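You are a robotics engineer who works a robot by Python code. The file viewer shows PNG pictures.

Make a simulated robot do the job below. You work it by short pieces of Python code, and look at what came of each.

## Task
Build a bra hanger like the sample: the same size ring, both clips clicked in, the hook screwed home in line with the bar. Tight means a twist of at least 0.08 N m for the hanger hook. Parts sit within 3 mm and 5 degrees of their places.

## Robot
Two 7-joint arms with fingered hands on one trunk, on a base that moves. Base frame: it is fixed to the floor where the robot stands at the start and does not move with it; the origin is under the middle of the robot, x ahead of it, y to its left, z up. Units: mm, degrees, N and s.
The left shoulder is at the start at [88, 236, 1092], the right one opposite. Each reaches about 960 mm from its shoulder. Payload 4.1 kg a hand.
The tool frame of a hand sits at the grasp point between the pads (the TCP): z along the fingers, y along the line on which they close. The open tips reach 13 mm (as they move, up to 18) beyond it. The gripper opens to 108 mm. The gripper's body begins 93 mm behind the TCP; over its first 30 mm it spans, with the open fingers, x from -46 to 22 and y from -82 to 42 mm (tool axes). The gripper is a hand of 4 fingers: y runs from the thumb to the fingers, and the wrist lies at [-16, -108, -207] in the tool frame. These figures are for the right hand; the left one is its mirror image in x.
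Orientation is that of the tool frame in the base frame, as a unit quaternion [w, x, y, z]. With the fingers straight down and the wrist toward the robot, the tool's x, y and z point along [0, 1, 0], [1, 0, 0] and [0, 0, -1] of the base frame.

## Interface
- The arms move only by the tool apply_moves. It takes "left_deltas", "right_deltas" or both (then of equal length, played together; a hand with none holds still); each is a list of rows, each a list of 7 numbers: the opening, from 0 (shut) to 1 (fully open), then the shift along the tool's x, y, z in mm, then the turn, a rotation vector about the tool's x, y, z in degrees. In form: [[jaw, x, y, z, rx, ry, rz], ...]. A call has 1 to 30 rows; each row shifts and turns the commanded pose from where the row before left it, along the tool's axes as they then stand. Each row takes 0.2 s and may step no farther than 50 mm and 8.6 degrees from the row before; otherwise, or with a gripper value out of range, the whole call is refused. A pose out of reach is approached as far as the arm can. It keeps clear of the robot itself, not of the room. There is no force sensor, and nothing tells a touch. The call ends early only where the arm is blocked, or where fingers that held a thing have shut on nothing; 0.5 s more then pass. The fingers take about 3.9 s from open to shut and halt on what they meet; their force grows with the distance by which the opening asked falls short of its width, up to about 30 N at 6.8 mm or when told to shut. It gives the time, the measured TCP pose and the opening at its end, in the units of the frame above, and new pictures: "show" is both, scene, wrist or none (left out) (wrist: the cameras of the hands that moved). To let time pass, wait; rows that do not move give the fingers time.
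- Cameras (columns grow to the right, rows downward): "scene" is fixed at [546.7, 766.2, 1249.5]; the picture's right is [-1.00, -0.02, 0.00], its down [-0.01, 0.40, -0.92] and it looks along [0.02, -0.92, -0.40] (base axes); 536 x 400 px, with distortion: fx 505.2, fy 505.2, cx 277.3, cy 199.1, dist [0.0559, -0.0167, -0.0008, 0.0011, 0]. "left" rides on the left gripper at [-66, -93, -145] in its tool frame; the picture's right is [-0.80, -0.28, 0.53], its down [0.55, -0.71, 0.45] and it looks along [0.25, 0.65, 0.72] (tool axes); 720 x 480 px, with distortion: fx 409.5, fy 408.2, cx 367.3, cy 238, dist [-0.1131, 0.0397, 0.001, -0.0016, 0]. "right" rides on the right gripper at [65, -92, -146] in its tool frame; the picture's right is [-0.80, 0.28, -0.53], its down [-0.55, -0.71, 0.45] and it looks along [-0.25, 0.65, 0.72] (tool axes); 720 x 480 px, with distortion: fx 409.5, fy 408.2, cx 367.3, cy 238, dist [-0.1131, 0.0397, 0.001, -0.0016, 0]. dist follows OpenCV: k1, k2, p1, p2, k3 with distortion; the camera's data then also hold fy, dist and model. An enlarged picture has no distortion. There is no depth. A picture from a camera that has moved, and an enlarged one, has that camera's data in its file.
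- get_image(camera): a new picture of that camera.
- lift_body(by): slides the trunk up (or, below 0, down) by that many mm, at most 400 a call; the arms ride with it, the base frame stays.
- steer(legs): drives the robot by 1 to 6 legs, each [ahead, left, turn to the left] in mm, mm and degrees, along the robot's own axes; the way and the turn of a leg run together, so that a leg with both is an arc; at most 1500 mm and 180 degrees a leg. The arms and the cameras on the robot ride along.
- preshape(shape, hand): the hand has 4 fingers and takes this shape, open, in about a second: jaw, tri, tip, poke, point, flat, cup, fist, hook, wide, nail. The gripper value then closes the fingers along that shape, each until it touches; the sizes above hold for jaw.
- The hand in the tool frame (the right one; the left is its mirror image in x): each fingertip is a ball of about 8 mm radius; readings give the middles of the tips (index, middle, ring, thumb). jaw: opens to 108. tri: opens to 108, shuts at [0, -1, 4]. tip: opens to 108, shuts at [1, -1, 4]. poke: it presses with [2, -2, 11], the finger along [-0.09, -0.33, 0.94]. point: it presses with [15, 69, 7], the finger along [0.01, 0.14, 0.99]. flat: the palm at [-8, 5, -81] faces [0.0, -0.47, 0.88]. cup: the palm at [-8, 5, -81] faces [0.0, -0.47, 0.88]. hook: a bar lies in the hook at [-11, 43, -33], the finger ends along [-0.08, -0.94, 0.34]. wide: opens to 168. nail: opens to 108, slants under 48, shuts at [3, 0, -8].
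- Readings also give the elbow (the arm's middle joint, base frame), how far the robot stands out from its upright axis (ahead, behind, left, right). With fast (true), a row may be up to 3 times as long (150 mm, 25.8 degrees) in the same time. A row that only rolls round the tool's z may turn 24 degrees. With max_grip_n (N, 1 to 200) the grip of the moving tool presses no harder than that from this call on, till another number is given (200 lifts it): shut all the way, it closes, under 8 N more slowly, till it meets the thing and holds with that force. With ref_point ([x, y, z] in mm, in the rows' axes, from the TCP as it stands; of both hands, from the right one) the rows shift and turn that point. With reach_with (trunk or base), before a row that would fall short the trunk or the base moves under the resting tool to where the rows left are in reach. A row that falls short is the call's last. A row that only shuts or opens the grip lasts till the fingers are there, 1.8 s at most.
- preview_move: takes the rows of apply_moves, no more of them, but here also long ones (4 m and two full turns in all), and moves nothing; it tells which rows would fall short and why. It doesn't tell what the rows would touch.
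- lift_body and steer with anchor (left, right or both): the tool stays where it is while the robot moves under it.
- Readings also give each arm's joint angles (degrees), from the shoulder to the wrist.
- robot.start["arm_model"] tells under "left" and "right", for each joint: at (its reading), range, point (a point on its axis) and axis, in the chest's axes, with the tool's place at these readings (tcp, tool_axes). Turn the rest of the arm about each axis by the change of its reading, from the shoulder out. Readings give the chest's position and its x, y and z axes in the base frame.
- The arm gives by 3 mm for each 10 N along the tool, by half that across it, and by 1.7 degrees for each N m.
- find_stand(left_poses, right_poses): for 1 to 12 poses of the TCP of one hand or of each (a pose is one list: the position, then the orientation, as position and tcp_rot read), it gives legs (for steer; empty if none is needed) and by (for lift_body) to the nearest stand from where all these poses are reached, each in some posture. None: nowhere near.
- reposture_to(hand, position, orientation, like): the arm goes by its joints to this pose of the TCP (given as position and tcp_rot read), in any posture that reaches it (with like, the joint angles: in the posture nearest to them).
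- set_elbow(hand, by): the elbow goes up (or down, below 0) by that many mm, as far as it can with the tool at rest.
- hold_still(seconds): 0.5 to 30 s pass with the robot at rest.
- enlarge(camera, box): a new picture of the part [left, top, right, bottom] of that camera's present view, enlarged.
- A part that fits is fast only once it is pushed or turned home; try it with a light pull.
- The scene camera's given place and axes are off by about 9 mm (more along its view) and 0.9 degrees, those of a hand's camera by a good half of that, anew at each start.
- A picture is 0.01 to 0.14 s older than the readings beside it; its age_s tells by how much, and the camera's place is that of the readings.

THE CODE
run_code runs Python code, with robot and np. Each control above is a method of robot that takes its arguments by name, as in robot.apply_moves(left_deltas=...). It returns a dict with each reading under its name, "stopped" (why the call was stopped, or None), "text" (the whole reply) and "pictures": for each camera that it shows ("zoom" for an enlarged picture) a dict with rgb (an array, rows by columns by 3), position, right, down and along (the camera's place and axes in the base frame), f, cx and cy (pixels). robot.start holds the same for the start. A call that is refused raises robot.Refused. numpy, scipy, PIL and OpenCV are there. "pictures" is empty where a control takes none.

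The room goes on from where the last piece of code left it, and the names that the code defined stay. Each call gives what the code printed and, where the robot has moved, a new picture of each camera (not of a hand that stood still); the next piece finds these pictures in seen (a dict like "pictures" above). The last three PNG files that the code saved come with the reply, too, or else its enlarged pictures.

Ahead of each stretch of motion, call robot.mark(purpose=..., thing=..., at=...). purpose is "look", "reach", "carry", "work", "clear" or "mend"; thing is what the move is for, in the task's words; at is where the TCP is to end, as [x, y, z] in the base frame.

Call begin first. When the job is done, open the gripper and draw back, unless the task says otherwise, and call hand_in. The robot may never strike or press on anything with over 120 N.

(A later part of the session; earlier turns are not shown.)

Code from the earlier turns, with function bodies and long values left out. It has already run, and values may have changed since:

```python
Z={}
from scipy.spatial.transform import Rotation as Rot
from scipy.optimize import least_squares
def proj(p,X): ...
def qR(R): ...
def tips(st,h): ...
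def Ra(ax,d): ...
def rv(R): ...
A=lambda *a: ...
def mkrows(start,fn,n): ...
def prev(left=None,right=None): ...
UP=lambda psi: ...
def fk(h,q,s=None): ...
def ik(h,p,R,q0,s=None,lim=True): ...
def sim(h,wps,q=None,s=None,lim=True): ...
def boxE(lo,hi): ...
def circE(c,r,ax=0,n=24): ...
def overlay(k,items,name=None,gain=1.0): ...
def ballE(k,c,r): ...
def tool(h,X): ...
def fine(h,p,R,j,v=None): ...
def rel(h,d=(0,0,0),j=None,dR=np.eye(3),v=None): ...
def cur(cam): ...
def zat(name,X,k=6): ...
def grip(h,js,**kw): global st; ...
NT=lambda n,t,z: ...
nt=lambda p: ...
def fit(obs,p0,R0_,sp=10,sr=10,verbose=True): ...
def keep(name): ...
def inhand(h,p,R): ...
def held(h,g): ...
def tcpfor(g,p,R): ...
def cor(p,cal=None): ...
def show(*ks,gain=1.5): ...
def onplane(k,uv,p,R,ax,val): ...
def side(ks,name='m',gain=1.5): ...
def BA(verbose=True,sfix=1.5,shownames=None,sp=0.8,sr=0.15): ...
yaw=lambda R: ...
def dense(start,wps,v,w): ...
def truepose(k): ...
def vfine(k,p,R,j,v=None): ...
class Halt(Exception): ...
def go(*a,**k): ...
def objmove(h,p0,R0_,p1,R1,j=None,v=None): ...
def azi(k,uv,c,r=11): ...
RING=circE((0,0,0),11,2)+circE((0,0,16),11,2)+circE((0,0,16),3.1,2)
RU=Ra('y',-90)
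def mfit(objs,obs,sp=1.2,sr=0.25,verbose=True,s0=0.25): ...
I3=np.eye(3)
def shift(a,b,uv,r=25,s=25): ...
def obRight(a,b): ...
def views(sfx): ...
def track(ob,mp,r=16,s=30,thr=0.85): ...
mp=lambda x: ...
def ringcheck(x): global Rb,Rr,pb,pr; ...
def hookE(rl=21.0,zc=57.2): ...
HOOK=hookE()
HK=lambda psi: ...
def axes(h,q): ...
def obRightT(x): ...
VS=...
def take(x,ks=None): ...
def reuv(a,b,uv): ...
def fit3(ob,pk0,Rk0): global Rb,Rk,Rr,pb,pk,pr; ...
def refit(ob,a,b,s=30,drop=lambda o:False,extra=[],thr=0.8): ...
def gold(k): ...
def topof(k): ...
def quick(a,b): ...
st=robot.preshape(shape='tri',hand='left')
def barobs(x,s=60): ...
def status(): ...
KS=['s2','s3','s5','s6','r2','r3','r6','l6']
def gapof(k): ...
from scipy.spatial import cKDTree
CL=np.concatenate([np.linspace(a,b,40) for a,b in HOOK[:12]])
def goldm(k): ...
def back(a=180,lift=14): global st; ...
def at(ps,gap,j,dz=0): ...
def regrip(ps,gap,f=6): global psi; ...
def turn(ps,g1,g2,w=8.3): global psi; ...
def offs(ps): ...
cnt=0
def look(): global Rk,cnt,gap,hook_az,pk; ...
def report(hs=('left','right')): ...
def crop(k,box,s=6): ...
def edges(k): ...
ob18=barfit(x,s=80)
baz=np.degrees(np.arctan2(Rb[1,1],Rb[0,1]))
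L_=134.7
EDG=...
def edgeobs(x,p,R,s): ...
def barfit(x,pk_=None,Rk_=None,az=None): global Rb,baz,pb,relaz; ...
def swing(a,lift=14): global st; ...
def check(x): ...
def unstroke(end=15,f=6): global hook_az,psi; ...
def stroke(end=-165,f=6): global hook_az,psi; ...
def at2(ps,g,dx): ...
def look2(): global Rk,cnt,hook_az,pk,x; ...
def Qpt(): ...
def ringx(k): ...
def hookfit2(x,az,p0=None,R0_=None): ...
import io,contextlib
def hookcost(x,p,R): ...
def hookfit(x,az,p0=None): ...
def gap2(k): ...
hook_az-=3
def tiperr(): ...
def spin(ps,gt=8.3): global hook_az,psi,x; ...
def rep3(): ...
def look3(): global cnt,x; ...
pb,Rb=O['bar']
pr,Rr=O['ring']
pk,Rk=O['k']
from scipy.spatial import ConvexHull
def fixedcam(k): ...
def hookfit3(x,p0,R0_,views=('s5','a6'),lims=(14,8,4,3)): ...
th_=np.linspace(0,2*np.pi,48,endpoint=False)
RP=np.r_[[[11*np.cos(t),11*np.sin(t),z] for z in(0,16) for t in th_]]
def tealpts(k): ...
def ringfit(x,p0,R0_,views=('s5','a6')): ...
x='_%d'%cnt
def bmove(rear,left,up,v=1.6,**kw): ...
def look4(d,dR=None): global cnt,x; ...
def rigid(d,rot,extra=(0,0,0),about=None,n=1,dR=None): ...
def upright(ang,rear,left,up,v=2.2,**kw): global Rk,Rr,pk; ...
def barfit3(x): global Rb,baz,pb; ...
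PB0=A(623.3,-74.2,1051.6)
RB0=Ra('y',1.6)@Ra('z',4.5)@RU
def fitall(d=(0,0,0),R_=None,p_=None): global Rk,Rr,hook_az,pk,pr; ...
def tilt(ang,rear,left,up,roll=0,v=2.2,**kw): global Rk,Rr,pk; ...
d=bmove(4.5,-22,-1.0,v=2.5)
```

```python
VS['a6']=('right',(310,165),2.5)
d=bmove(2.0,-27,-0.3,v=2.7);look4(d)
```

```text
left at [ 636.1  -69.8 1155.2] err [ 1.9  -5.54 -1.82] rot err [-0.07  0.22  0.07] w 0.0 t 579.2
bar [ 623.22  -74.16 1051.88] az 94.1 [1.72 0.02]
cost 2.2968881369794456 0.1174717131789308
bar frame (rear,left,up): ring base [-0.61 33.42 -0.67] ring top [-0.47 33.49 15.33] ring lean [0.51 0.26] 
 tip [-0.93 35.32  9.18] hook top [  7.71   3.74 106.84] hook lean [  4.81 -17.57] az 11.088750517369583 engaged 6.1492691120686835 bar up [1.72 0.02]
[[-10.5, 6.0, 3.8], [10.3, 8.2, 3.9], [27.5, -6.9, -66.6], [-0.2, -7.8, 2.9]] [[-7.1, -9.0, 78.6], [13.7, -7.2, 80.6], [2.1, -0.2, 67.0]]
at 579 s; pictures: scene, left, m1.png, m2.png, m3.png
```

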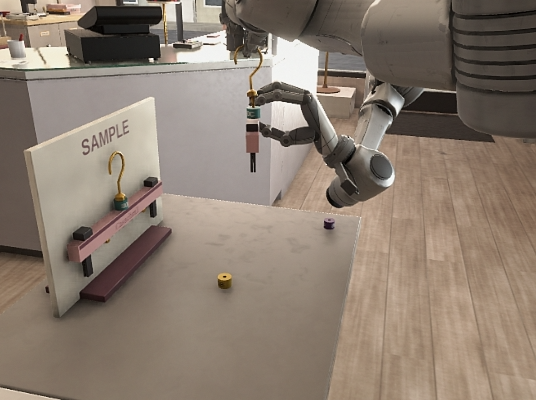

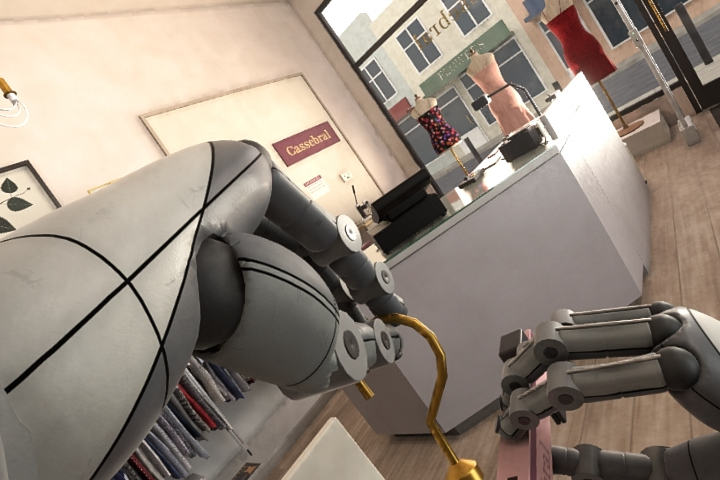

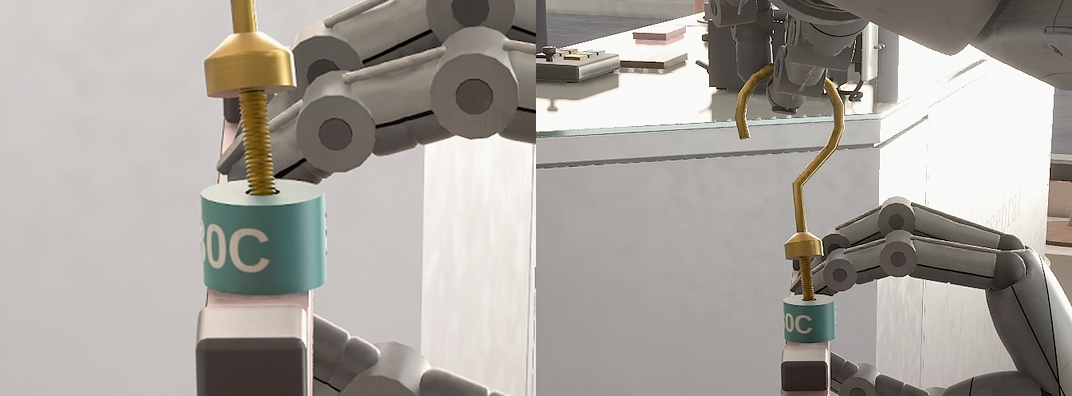

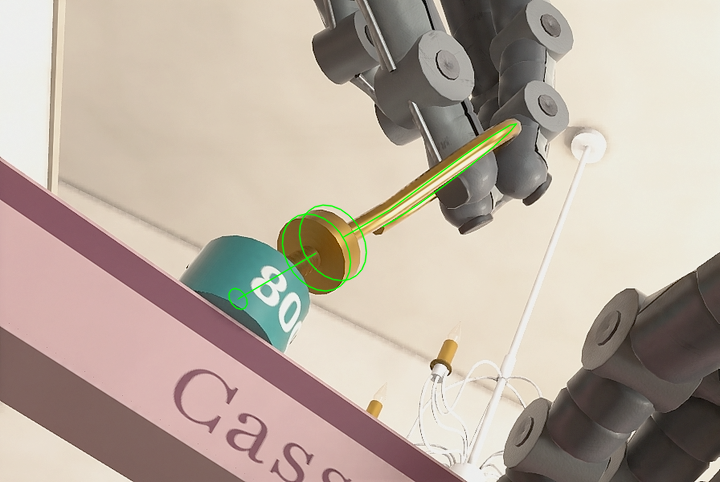

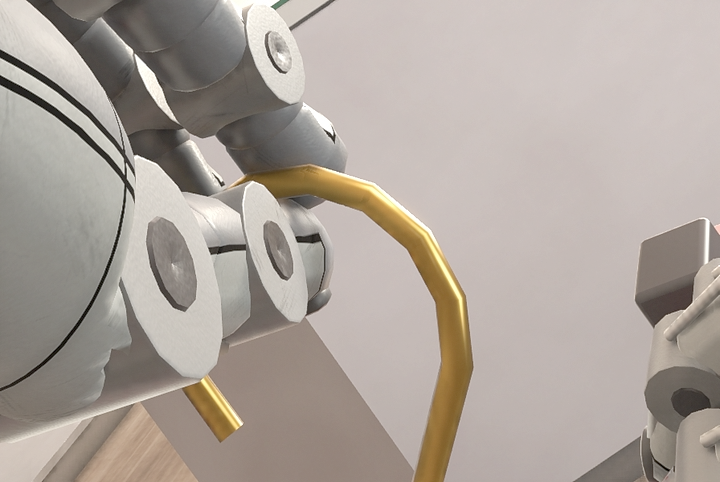

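```python
VS['a6']=('right',(340,175),2.5)
d=bmove(0.3,-16,-0.5,v=2.3);look4(d)
```

```text
left at [ 636.4  -86.2 1153.9] err [ 0.74 -6.   -2.62] rot err [-0.07  0.22  0.07] w 0.0 t 581.1
bar [ 623.23  -74.16 1051.9 ] az 94.1 [1.67 0.01]
cost 2.239321199448242 0.1087974723462361
bar frame (rear,left,up): ring base [ 4.51 24.87 -0.7 ] ring top [ 5.18 25.44 15.28] ring lean [2.39 2.04] 
 tip [ 5.12 28.42 11.01] hook top [  7.77 -12.67 105.43] hook lean [  1.47 -22.86] az 12.906223388940791 engaged 4.15447221123613 bar up [1.67 0.01]
[[-9.2, 5.1, 4.5], [10.1, 6.3, 4.2], [27.5, -6.9, -66.6], [-0.7, -6.8, 3.7]] [[-7.1, -8.4, 78.8], [12.2, -7.1, 78.5], [0.1, -2.3, 67.6]]
at 581 s; pictures: scene, left, m1.png, m2.png, m3.png
```

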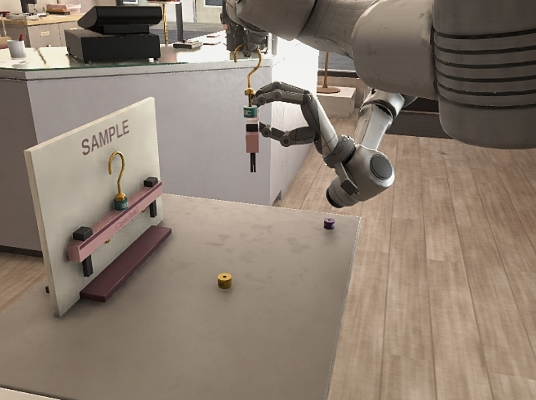

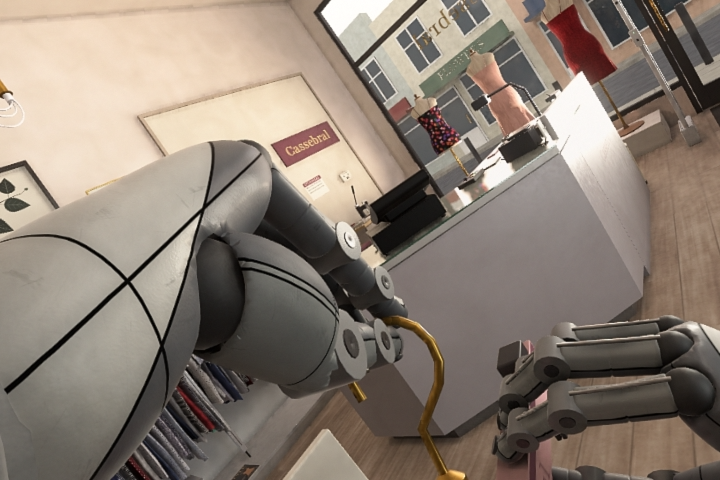

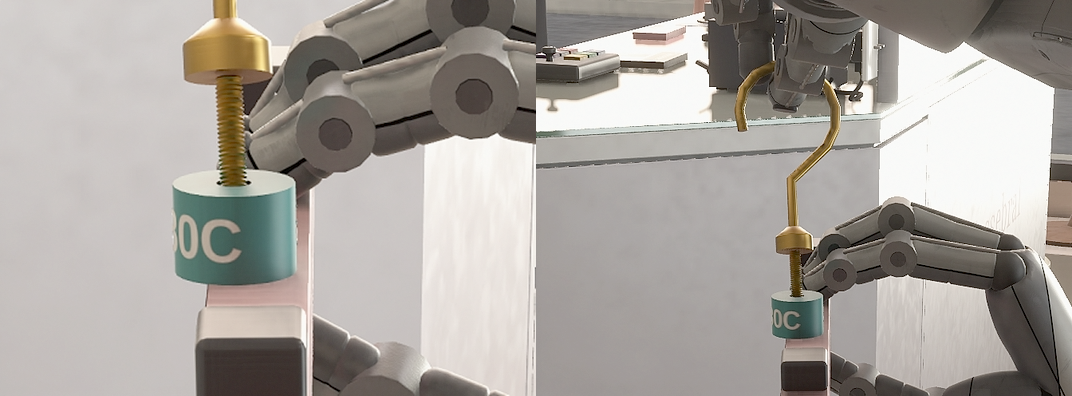

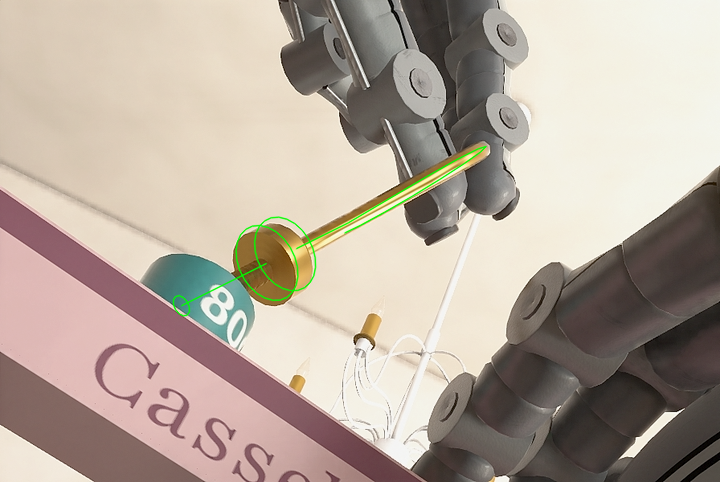

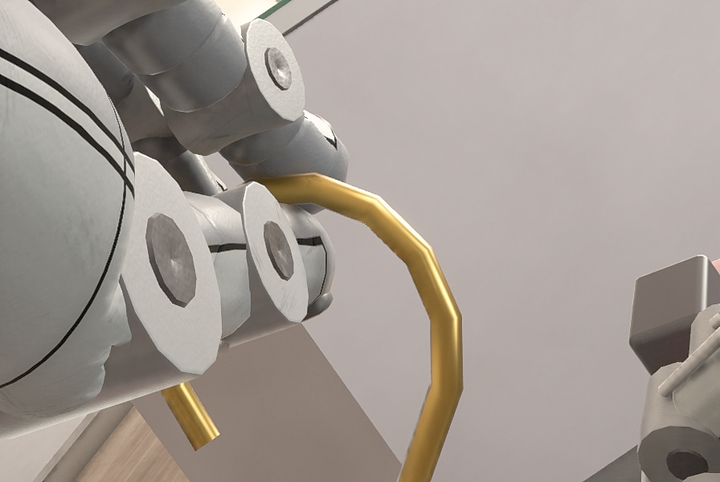

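```python
d=bmove(-3.5,3,2.5,v=1.0);look4(d)
```

```text
left at [ 632.6  -82.7 1154.9] err [ 0.65 -5.24 -4.12] rot err [-0.07  0.22  0.07] w 0.0 t 582.8
bar [ 623.54  -74.14 1052.1 ] az 93.5 [ 1.87 -0.43]
cost 2.4401207505351783 0.1131045499051555
bar frame (rear,left,up): ring base [ 5.08 25.76 -0.85] ring top [ 5.85 25.31 15.12] ring lean [ 2.74 -1.61] 
 tip [ 5.91 29.65 10.88] hook top [  3.96  -8.81 106.4 ] hook lean [ -1.09 -21.4 ] az 10.880561674169703 engaged 4.356718019948229 bar up [ 1.87 -0.43]
[[-10.0, 4.7, 5.4], [10.1, 6.3, 4.2], [27.5, -6.9, -66.6], [-0.7, -6.8, 3.7]] [[-7.9, -8.6, 77.7], [12.2, -6.2, 77.3], [-0.5, -1.3, 67.1]]
at 583 s; pictures: scene, left, m1.png, m2.png, m3.png
```

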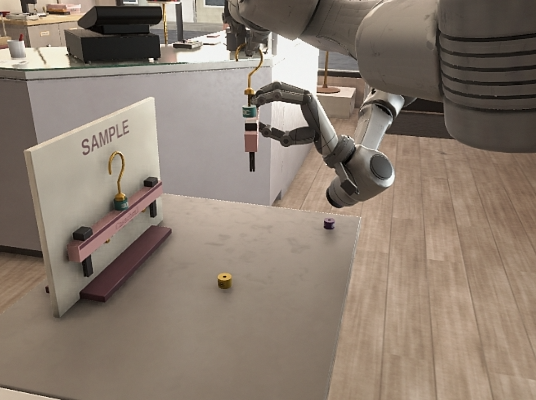

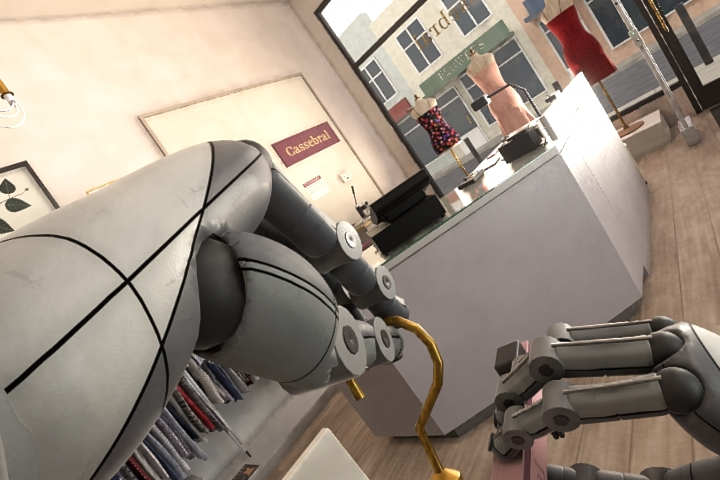

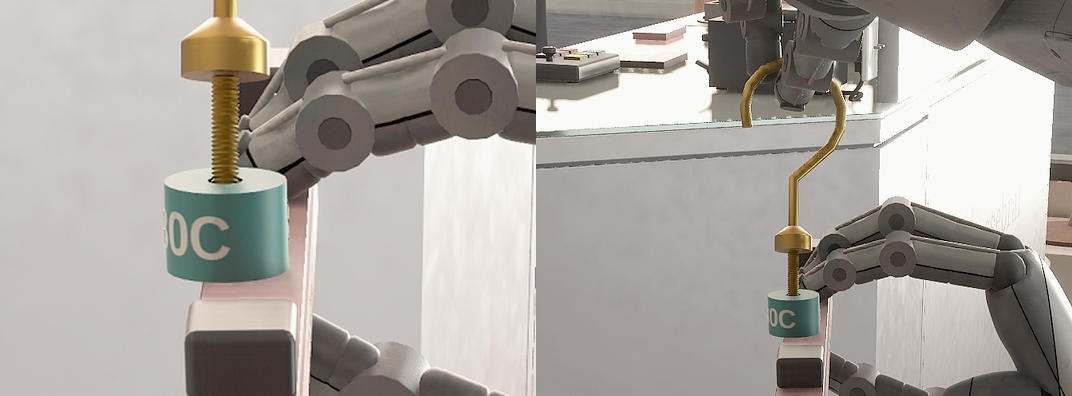

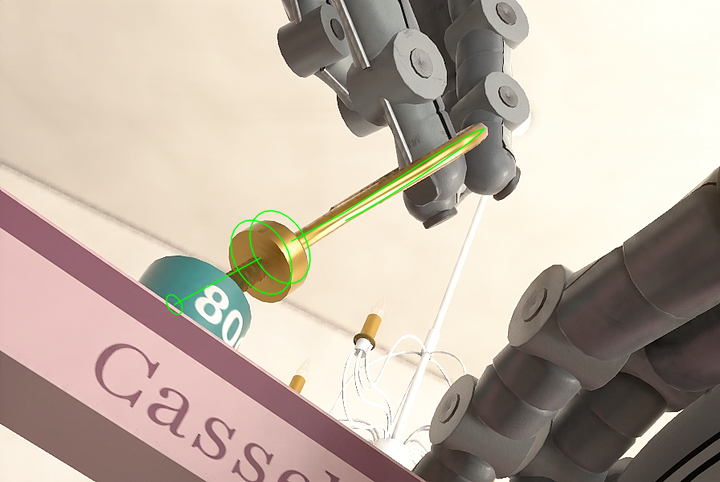

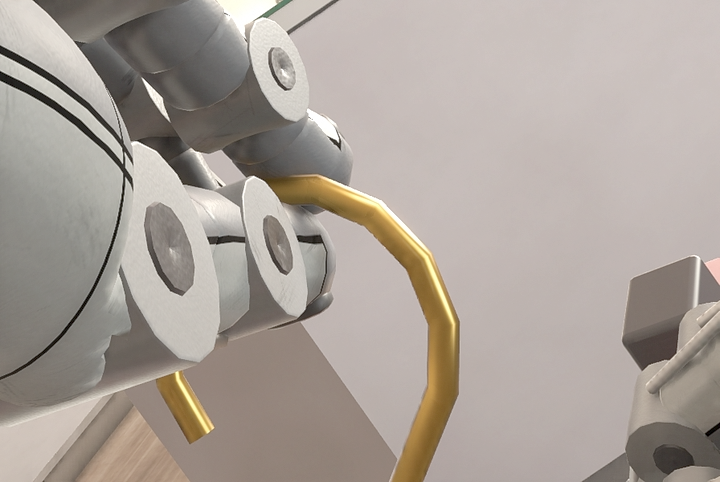

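```python
robot.mark(purpose="mend",thing="hook",at=[632,-87,1175])
u=Rk[:,2]
go(left=[rel('left',8*u+A(-1,0,0)),rel('left',8*u+A(-2,0,12))],v=2.5)
VS['a6']=('right',(350,150),2.2);VS['s5']=('scene',(252,74),3.5)
look4(8*u+A(-2,0,12));xa=x
grip('left',[0.0,0.0,0.0,0.0,0.0],max_grip_n=7)
cnt+=1;x='_%d'%cnt;take(x,KS+['a1','a6']);print(st['left_fingertips'])
side(['s5'+x,'s5'+xa],'m1');side(['a6'+x,'a6'+xa],'m2');side(['l6'+x,'l6'+xa],'m3')
```

```text
left at [ 630.3  -87.8 1177.4] err [ 0.08 -7.3  -1.02] rot err [-0.11  0.22  0.09] w 0.0 t 585.3
bar [ 623.52  -74.13 1052.14] az 93.6 [ 1.94 -0.56]
cost 3.312164462418668 0.09657670953039016
bar frame (rear,left,up): ring base [ 5.36 25.1  -0.87] ring top [ 6.13 24.48 15.1 ] ring lean [ 2.78 -2.22] 
 tip [13.69 25.89 32.89] hook top [  0.55 -13.29 127.23] hook lean [ -7.31 -21.8 ] az 7.716614003063461 engaged -18.066954644507614 bar up [ 1.94 -0.56]
[[-10.0, 4.0, 4.7], [10.1, 6.3, 4.2], [27.5, -6.9, -66.6], [-0.7, -6.8, 3.7]] [[-7.7, -7.2, 79.7], [12.3, -5.4, 77.5], [-1.4, -0.7, 68.6]]
   left at [ 630.3  -87.8 1177.5] err [ 0.08 -7.3  -0.92] rot err [0.06 0.09 0.01] w 0.0 t 586.8
[[-9.2, 4.0, 5.3], [8.7, 3.7, 2.6], [26.4, -4.5, -70.8], [-2.4, -5.3, 3.1]]
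at 587 s; pictures: scene, left, m1.png, m2.png, m3.png
```

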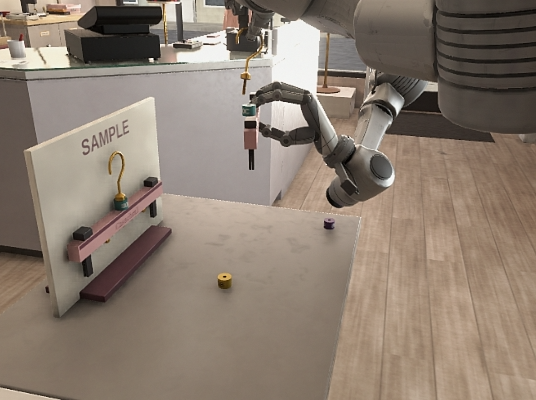

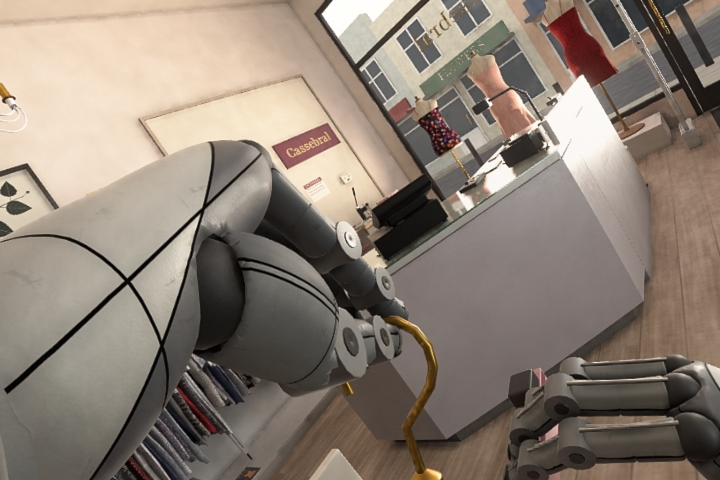

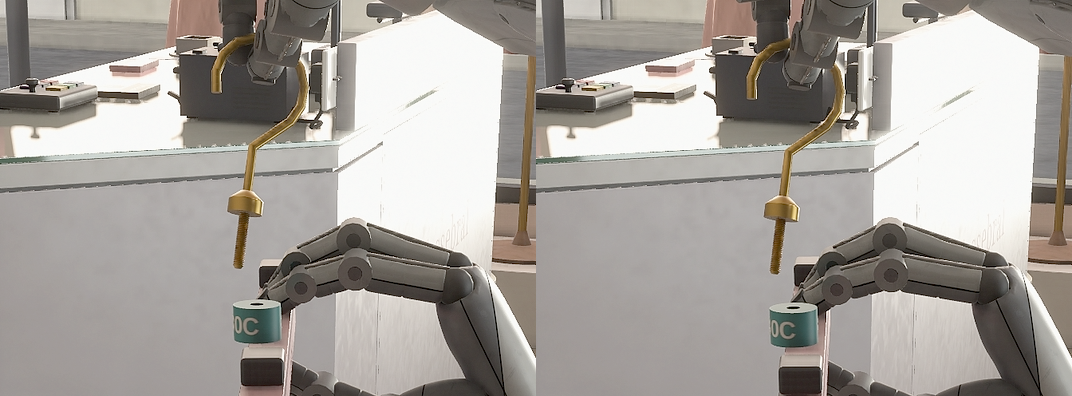

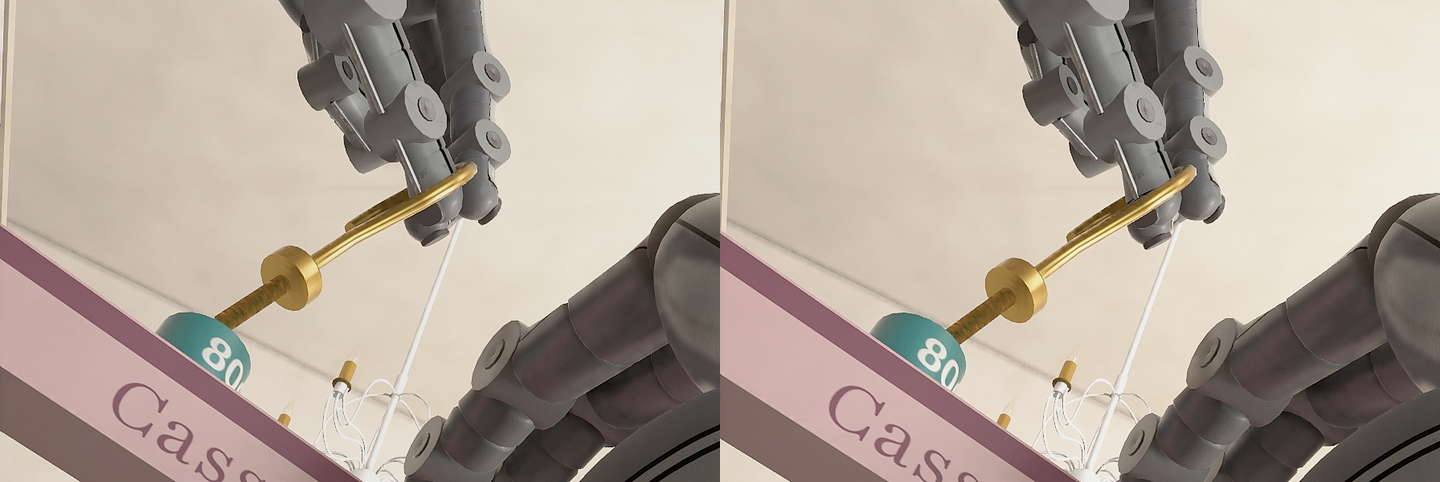

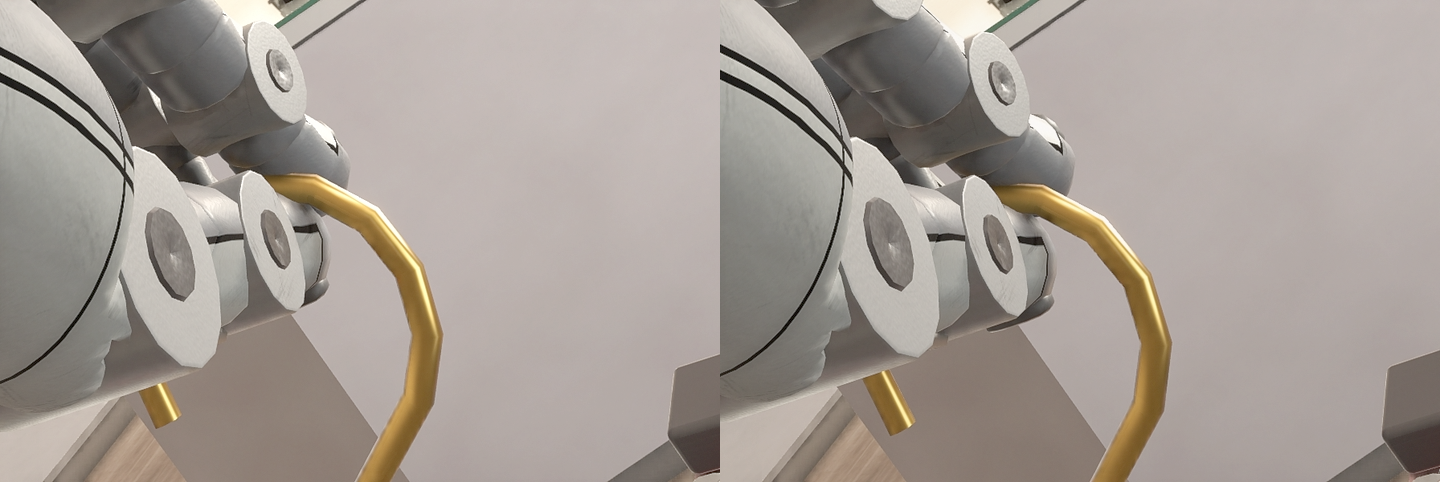

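```python
fitall();print(((tips(st,'left')-pk)@Rk)[[0,1,3]])
def barpt(rear,left,up): return pb-Rb[:,2]*rear+Rb[:,1]*left+Rb[:,0]*up
def Rtarget(da=0): return np.c_[Rb[:,1],Rb[:,2],Rb[:,0]]@Ra('z',da)
print(np.linalg.det(Rtarget()),yaw(Rtarget()))
tip=pk-25*Rk[:,2];dR=Rtarget()@Rk.T;print(rv(dR))
W=rigid(barpt(5,25,32)-tip,0,about=tip,n=6,dR=dR)
for w in W:print(w[0],w[1][:,2],'wrist',w[0]+w[1]@A(16,-108,-207),'cam',w[0]+w[1]@A(-66,-93,-145))
o=prev(left=W)
o=prev(left=W+[[W[-1][0]+A(-3,-25,-37),W[-1][1],0]])
```

```text
bar [ 623.41  -74.15 1052.66] az 93.0 [ 1.87 -1.74]
cost 3.2661294858838774 0.11451178877127222
bar frame (rear,left,up): ring base [ 5.8  24.63 -0.57] ring top [ 6.4  23.76 15.4 ] ring lean [ 2.12 -3.1 ] 
 tip [13.35 30.12 35.22] hook top [  0.93 -10.27 129.15] hook lean [ -6.91 -22.47] az 9.965505794475773 engaged -19.694926315952106 bar up [ 1.87 -1.74]
[[-7.53 -8.44 77.7 ]
 [ 9.89 -4.68 74.51]
 [-3.01 -2.22 68.85]]
0.9999999999999999 93.02667157248864
[-21.   -14.08  79.74]
[ 634.22  -76.94 1180.1 ] [ 0.38 -0.62 -0.69] wrist [ 529.9   122.46 1244.34] cam [ 489.15   32.   1213.52]
[ 636.95  -72.14 1181.66] [ 0.54 -0.55 -0.63] wrist [ 486.9   101.04 1229.23] cam [ 469.41    2.04 1203.03]
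[ 638.16  -66.44 1182.98] [ 0.68 -0.45 -0.58] wrist [ 450.42   69.78 1214.11] cam [ 457.28  -31.88 1193.84]
[ 637.7   -60.24 1183.96] [ 0.79 -0.31 -0.52] wrist [ 422.55   30.47 1199.83] cam [ 453.4   -67.83 1186.47]
[ 635.52  -53.95 1184.49] [ 0.87 -0.15 -0.48] wrist [ 404.83  -14.64 1187.2 ] cam [ 457.92 -103.74 1181.32]
[ 631.66  -48.   1184.53] [ 0.9   0.03 -0.44] wrist [ 398.24  -62.93 1176.94] cam [ 470.49 -137.55 1178.66]
every row is in reach
left fingertips at the last pose, as now bent (base frame): [[639.0, -61.0, 1186.0], [635.0, -44.0, 1183.0], [563.0, -30.0, 1205.0], [633.0, -56.0, 1177.0]]
every row is in reach
left fingertips at the last pose, as now bent (base frame): [[637.0, -86.0, 1149.0], [632.0, -69.0, 1146.0], [560.0, -55.0, 1168.0], [630.0, -81.0, 1140.0]]
at 587 s; pictures: scene
```

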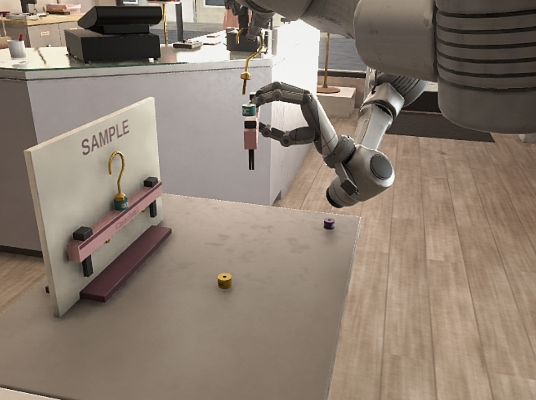

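```python
robot.mark(purpose="mend",thing="hook",at=[632,-54,1184])
go(left=W,w=6)
VS['s5']=('scene',(250,72),3.4);VS['a6']=('right',(325,140),2.1)
def look5(p_=None,R_=None):
    global cnt,x
    cnt+=1;x='_%d'%cnt;take(x,KS+['a1','a6'])
    fitall(p_=pk if p_ is None else p_,R_=Rk if R_ is None else R_);print('hook-bar %.1f'%(hook_az-baz),st['left_fingertips'],((tips(st,'left')-pk)@Rk)[[0,1,3]].round(1).tolist())
    side(['a1'+x,'s5'+x],'m1');overlay('a6'+x,[(HOOK,pk,Rk)],name='m2',gain=1.3);side(['l6'+x],'m3')
look5(barpt(5,25,57),Rtarget())
```

```text
left at [ 631.4  -54.9 1183. ] err [-0.26 -6.9  -1.53] rot err [ 0.17 -0.01 -0.02] w 0.0 t 591.1
bar [ 623.54  -74.15 1052.17] az 93.4 [ 1.92 -0.56]
cost 4.346862989230536 0.11737960276681172
bar frame (rear,left,up): ring base [ 5.16 25.84 -1.23] ring top [ 5.98 23.96 14.63] ring lean [ 2.96 -6.74] 
 tip [ 8.83 25.22 29.2 ] hook top [  0.11  23.49 131.81] hook lean [-4.85 -0.96] az 89.96172437128119 engaged -14.440290518771917 bar up [ 1.92 -0.56]
hook-bar -3.5 [[-10.5, 3.8, 4.4], [9.8, 4.0, 3.6], [26.4, -4.5, -70.8], [-2.4, -5.3, 3.1]] [[-12.1, -11.7, 80.0], [7.6, -8.4, 76.3], [-6.5, -5.3, 71.2]]
at 591 s; pictures: scene, left, m1.png, m2.png, m3.png
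```

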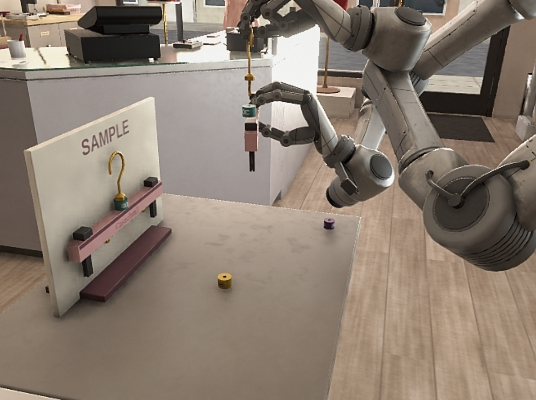

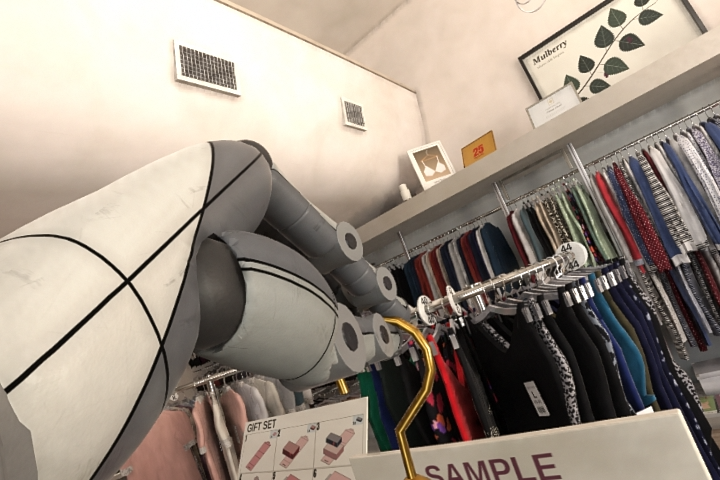

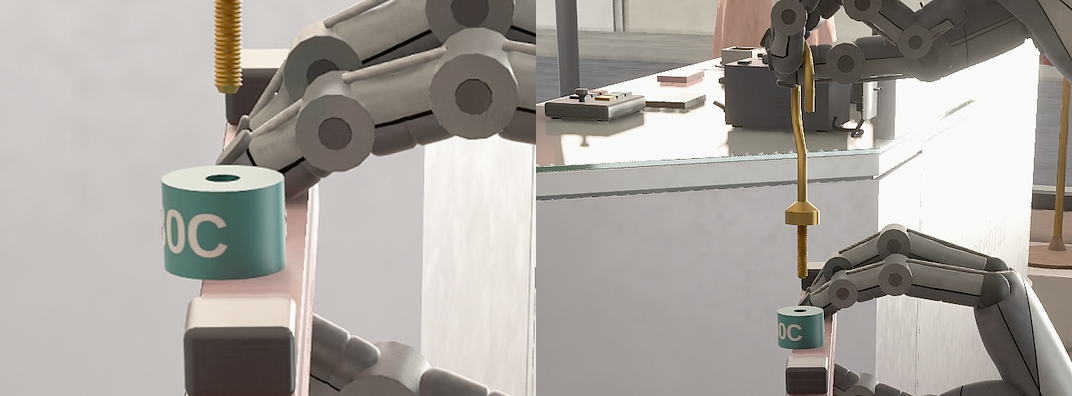

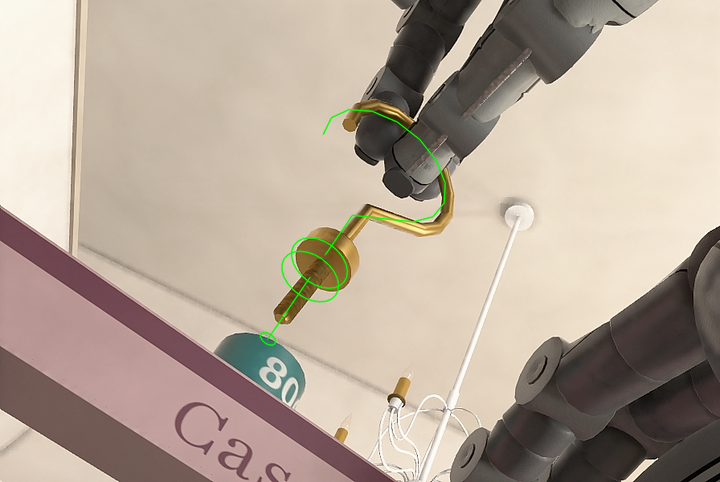

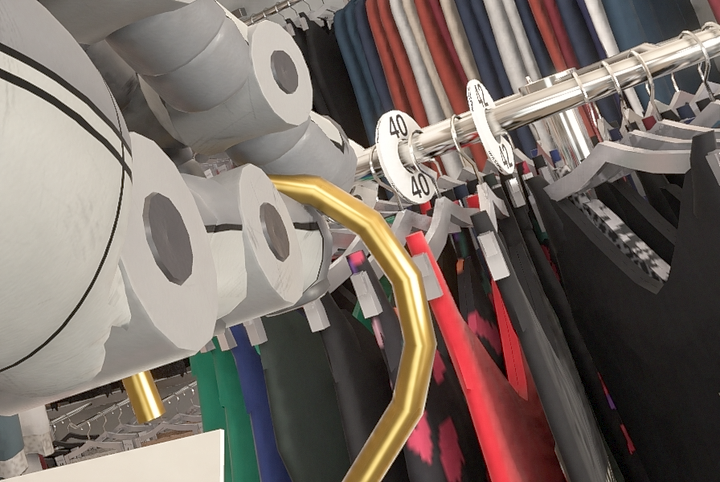

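```python
print(st['left_elbow'],st['left_joint angles'],st['stands out'] if 'stands out' in st else '')
CLs=np.r_[np.linspace((0,0,-25),(0,0,10),141),CL];zz=CLs[:,2];isw=np.arange(len(CLs))>=141
RAD=np.where(isw,2.0,2.5)
def hookfit3(x,p0,R0_,views=('s5','a6'),lims=(10,6,4,3.3),multi=True):
    if multi: return min([hookfit3(x,p0,R0_@Ra('z',da),views,lims,False) for da in(0,-9,9)],key=lambda o:o[2])
    Q={k:fixedcam(k+x) for k in views};x0=np.r_[p0+R0_@A(0,0,50),0,0,0]
    def mk(v):R=Rot.from_rotvec(np.radians(v[3:])).as_matrix()@R0_;return v[:3]-R@A(0,0,50),R
    px={k:np.argwhere(goldm(k+x))[::3,::-1].astype(float) for k in Q}
    COL=np.r_[[[9*np.cos(t),9*np.sin(t),z] for z in(-1,7) for t in th_[::3]],[[0,0,13]]]
    def select(lim):
        sel={};p,R=mk(x0)
        for k,q in Q.items():
            sc=((p+R@A(0,0,50)-q['position'])@q['along'])/q['f'];d,i=cKDTree(proj(q,p+CLs@R.T)).query(px[k]);E=ConvexHull(proj(q,p+COL@R.T)).equations
            sel[k]=(px[k][(d*sc<lim)&((px[k]@E[:,:2].T+E[:,2]).max(1)*sc>(lim-3)*0.7)],sc)
        return sel
    def r(v):
        p,R=mk(v);return np.concatenate([cKDTree(proj(q,p+CLs@R.T)).query(sel[k][0])[0]*sel[k][1]/np.sqrt(len(sel[k][0])) for k,q in Q.items()])
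    for lim in lims:
        sel=select(lim);x0=least_squares(r,x0,jac=lambda v:np.array([(r(v+e)-r(v-e))/0.2 for e in np.eye(6)*0.1]).T,max_nfev=20).x
    sel=select(7);return mk(x0)+(np.sum(r(x0)**2),)
def ringfit(x,p0,R0_=None,views=('a1','a6')):
    Q={k:fixedcam(k+x) for k in views};P={k:tealpts(k+x) for k in views};R=Rtarget()
    def r(p):
        o=[]
        for k,q in Q.items():
            E=ConvexHull(proj(q,p+RP@R.T)).equations;o.append((P[k]@E[:,:2].T+E[:,2]).max(1)*((p-q['position'])@q['along'])/q['f'])
        return np.concatenate(o)
    v=p0.copy()
    for fs in(3,0.3):v=least_squares(r,v,jac=lambda v:np.array([(r(v+e)-r(v-e))/0.2 for e in np.eye(3)*0.1]).T,loss='cauchy',f_scale=fs,max_nfev=40).x
    return v,R,np.median(np.abs(r(v)))
fitall(p_=barpt(5,25,55),R_=Rtarget(8));print(hook_az-baz)
overlay('a6'+x,[(HOOK,pk,Rk),(RING,pr,Rr)],name='m2',gain=1.3);overlay('s5'+x,[(HOOK,pk,Rk),(RING,pr,Rr)],name='m1',gain=1.3)
xs=x;sv=(pk,Rk)
for x in('_69','_80'):
    Z['a6'+x]=Z['r6'+x];Z['a1'+x]=Z['s2'+x];barfit3(x);fitall(p_=barpt(0,0,20),R_=Rtarget(0 if x=='_69' else -130));print(hook_az-baz)
x=xs;fitall(p_=sv[0],R_=sv[1])
```

```text
[330.4, 208.7, 1005.4] [39.2, 3.7, -55.4, 102.6, -60.8, -83.8, 77.2] [650.0, 289.0, 304.0, 495.0]
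bar [ 623.54  -74.15 1052.19] az 93.4 [ 1.88 -0.58]
cost 3.5756084382312814 0.1209204568281987
bar frame (rear,left,up): ring base [ 6.12 24.8  -0.73] ring top [ 6.12 24.8  15.27] ring lean [-0.  0.] 
 tip [ 4.88 27.68 31.2 ] hook top [  1.73  20.47 133.9 ] hook lean [-1.75 -4.01] az 103.18454905092514 engaged -15.929993392283015 bar up [ 1.88 -0.58]
9.783272628619457
bar [ 623.87  -74.14 1051.96] az 92.0 [ 1.45 -0.79]
bar [ 623.87  -74.14 1051.96] az 92.0 [ 1.47 -0.79]
cost 2.3370556187719203 0.14211767464513422
bar frame (rear,left,up): ring base [ 1.1   0.23 -0.68] ring top [ 1.1   0.23 15.32] ring lean [-0.  0.] 
 tip [-0.04 -0.44 -5.79] hook top [ 0.71  0.5  97.2 ] hook lean [0.42 0.52] az 91.34038071287829 engaged 21.111239350621968 bar up [ 1.47 -0.79]
-0.6178273005275656
bar [ 622.98  -74.18 1051.99] az 94.4 [ 1.74 -0.21]
bar [ 622.96  -74.18 1051.99] az 94.5 [ 1.75 -0.21]
cost 2.754258160207094 0.1253277350561129
bar frame (rear,left,up): ring base [ 0.49  1.22 -0.76] ring top [ 0.49  1.22 15.24] ring lean [0. 0.] 
 tip [ 0.26  0.07 -5.61] hook top [ 0.07  0.55 97.39] hook lean [-0.1   0.27] az -35.07752770251753 engaged 20.856331505590457 bar up [ 1.75 -0.21]
-129.53330427662826
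bar [ 623.54  -74.15 1052.18] az 93.4 [ 1.89 -0.57]
cost 3.57562883022791 0.11991153102581552
bar frame (rear,left,up): ring base [ 6.14 24.8  -0.71] ring top [ 6.14 24.8  15.29] ring lean [0. 0.] 
 tip [ 4.88 27.68 31.19] hook top [  1.71  20.45 133.89] hook lean [-1.77 -4.02] az 103.1781264321786 engaged -15.906041980814926 bar up [ 1.89 -0.57]
at 591 s; pictures: m2.png, m1.png
```

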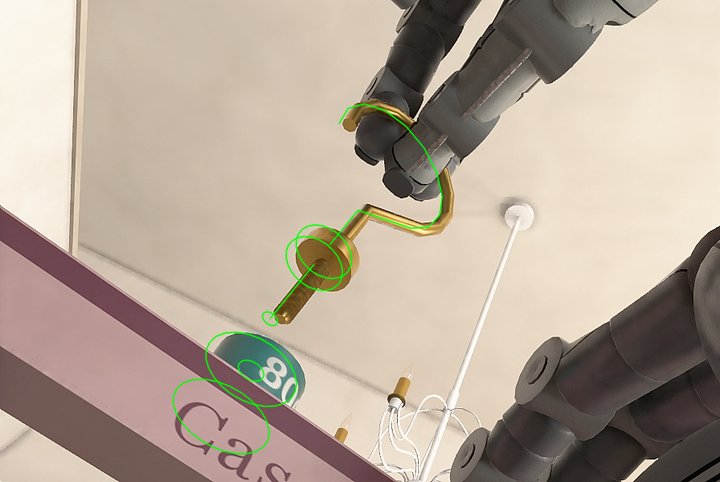

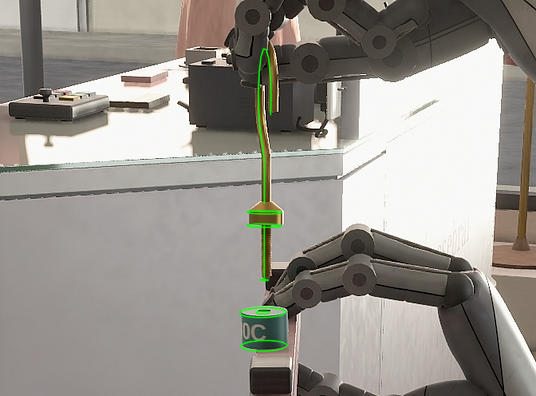

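```python
def shankfix(x):
    # lateral correction of the visible shank from both views
    A_=[];b_=[]
    for k in('s5','a6'):
        q=fixedcam(k+x);px=np.argwhere(goldm(k+x))[:,::-1].astype(float);a=proj(q,pk-25*Rk[:,2]);b=proj(q,pk-11*Rk[:,2]);L=np.linalg.norm(b-a);d=(b-a)/L;n=A(-d[1],d[0]);sc=((pk-q['position'])@q['along'])/q['f']
        t=(px-a)@d;s=(px-a)@n;m=(t>0.1*L)&(t<L)&(np.abs(s)*sc<5.5)
        if m.sum()<30:return np.zeros(3)
        X=pk-18*Rk[:,2];A_.append([(proj(q,X+e)-proj(q,X))@n for e in(A(1,0,0),A(0,1,0))]);b_.append((np.percentile(s[m],3)+np.percentile(s[m],97))/2)
    return np.r_[np.linalg.solve(A_,b_),0]
def place(tgt,da=0,g=1.0,v=2.0,fix=True,n=3,**kw):
    tip=pk-25*Rk[:,2]+(shankfix(x) if fix else 0);dR=Rot.from_rotvec(g*Rot.from_matrix(Rtarget(da)@Rk.T).as_rotvec()).as_matrix();T_=barpt(*tgt)
    W=rigid(T_-tip,0,about=tip,n=n,dR=dR)
    with contextlib.redirect_stdout(io.StringIO()):o=prev(left=W)
    assert 'every row is in reach' in o['text']
    go(left=W,v=v,w=2.5,**kw);R_=dR@Rk;look5(T_+25*R_[:,2],R_);print('shank fix',shankfix(x))
print(shankfix(x))
robot.mark(purpose="mend",thing="size ring",at=[632,-52,1170])
place((6.1,24.8,19.5))
```

```text
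[-0.31 -0.02  0.  ]
   left at [ 636.4  -48.9 1170.4] err [ 0.51 -4.96 -2.44] rot err [ 0.11 -0.26  0.02] w 0.0 t 593.2
bar [ 623.53  -74.15 1052.18] az 93.4 [ 1.91 -0.55]
cost 2.543312190563031 0.13918205440761583
bar frame (rear,left,up): ring base [ 6.15 24.75 -0.67] ring top [ 6.15 24.75 15.33] ring lean [-0. -0.] 
 tip [ 7.41 26.59 19.47] hook top [  8.09  26.26 122.47] hook lean [ 0.38 -0.18] az 93.16531720360074 engaged -4.135366248362611 bar up [ 1.91 -0.55]
hook-bar -0.3 [[-10.5, 3.8, 4.4], [9.8, 4.0, 3.6], [26.4, -4.5, -70.8], [-1.7, -4.8, 4.5]] [[-10.7, -7.1, 78.2], [9.0, -8.4, 73.2], [-4.0, -4.0, 68.3]]
shank fix [0.12 0.04 0.  ]
at 593 s; pictures: scene, left, m1.png, m2.png, m3.png
```

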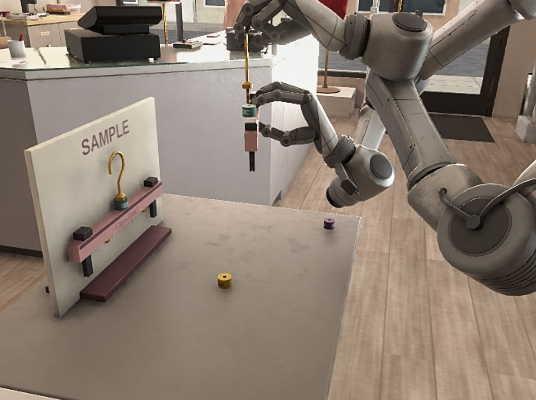

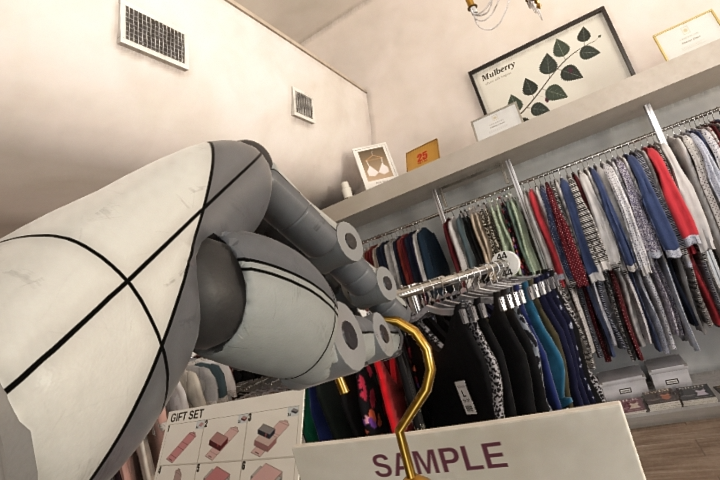

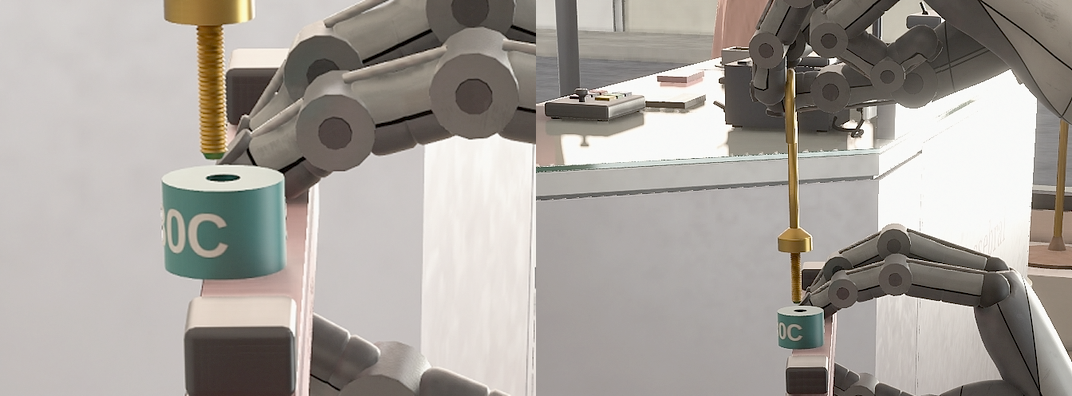

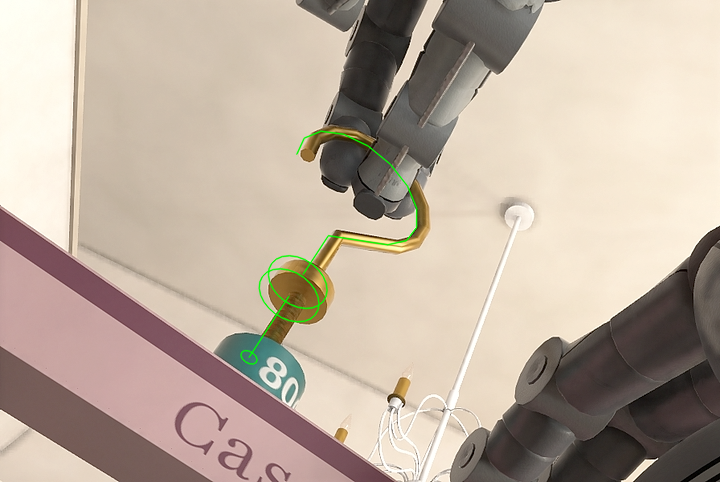

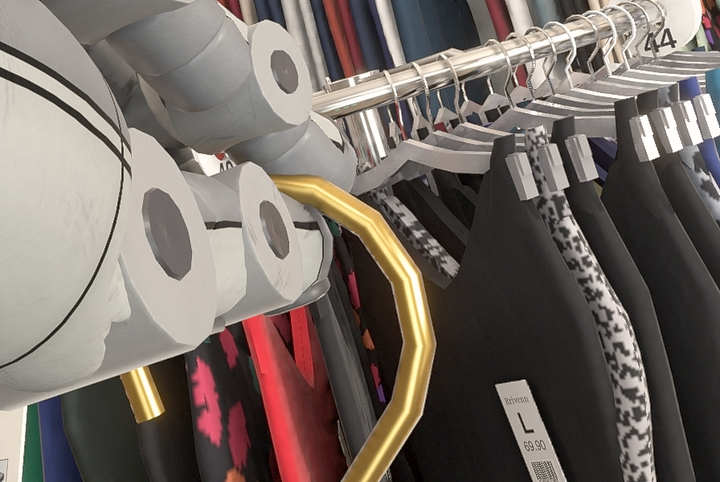

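```python
d=bmove(-1.9,-1.9,-2.0,v=1.2);look5(pk+d);print(shankfix(x))
```

```text
left at [ 635.2  -49.9 1168.5] err [ 1.09 -3.95 -2.34] rot err [ 0.11 -0.26  0.02] w 0.0 t 594.3
bar [ 623.56  -74.15 1052.06] az 93.4 [ 1.78 -0.23]
cost 2.714807075630073 0.15408874491871227
bar frame (rear,left,up): ring base [ 6.11 24.95 -0.72] ring top [ 6.11 24.95 15.28] ring lean [0. 0.] 
 tip [ 4.11 26.   18.39] hook top [  5.31  22.8  121.33] hook lean [ 0.67 -1.78] az 93.2440694436392 engaged -3.1134139113431307 bar up [ 1.78 -0.23]
hook-bar -0.1 [[-10.5, 3.8, 4.4], [9.8, 4.0, 3.6], [26.4, -4.5, -70.8], [-2.2, -5.2, 3.3]] [[-8.9, -8.8, 77.8], [10.7, -10.2, 72.4], [-2.7, -4.5, 68.1]]
[-0.19  0.02  0.  ]
at 594 s; pictures: scene, m1.png, m2.png, m3.png
```

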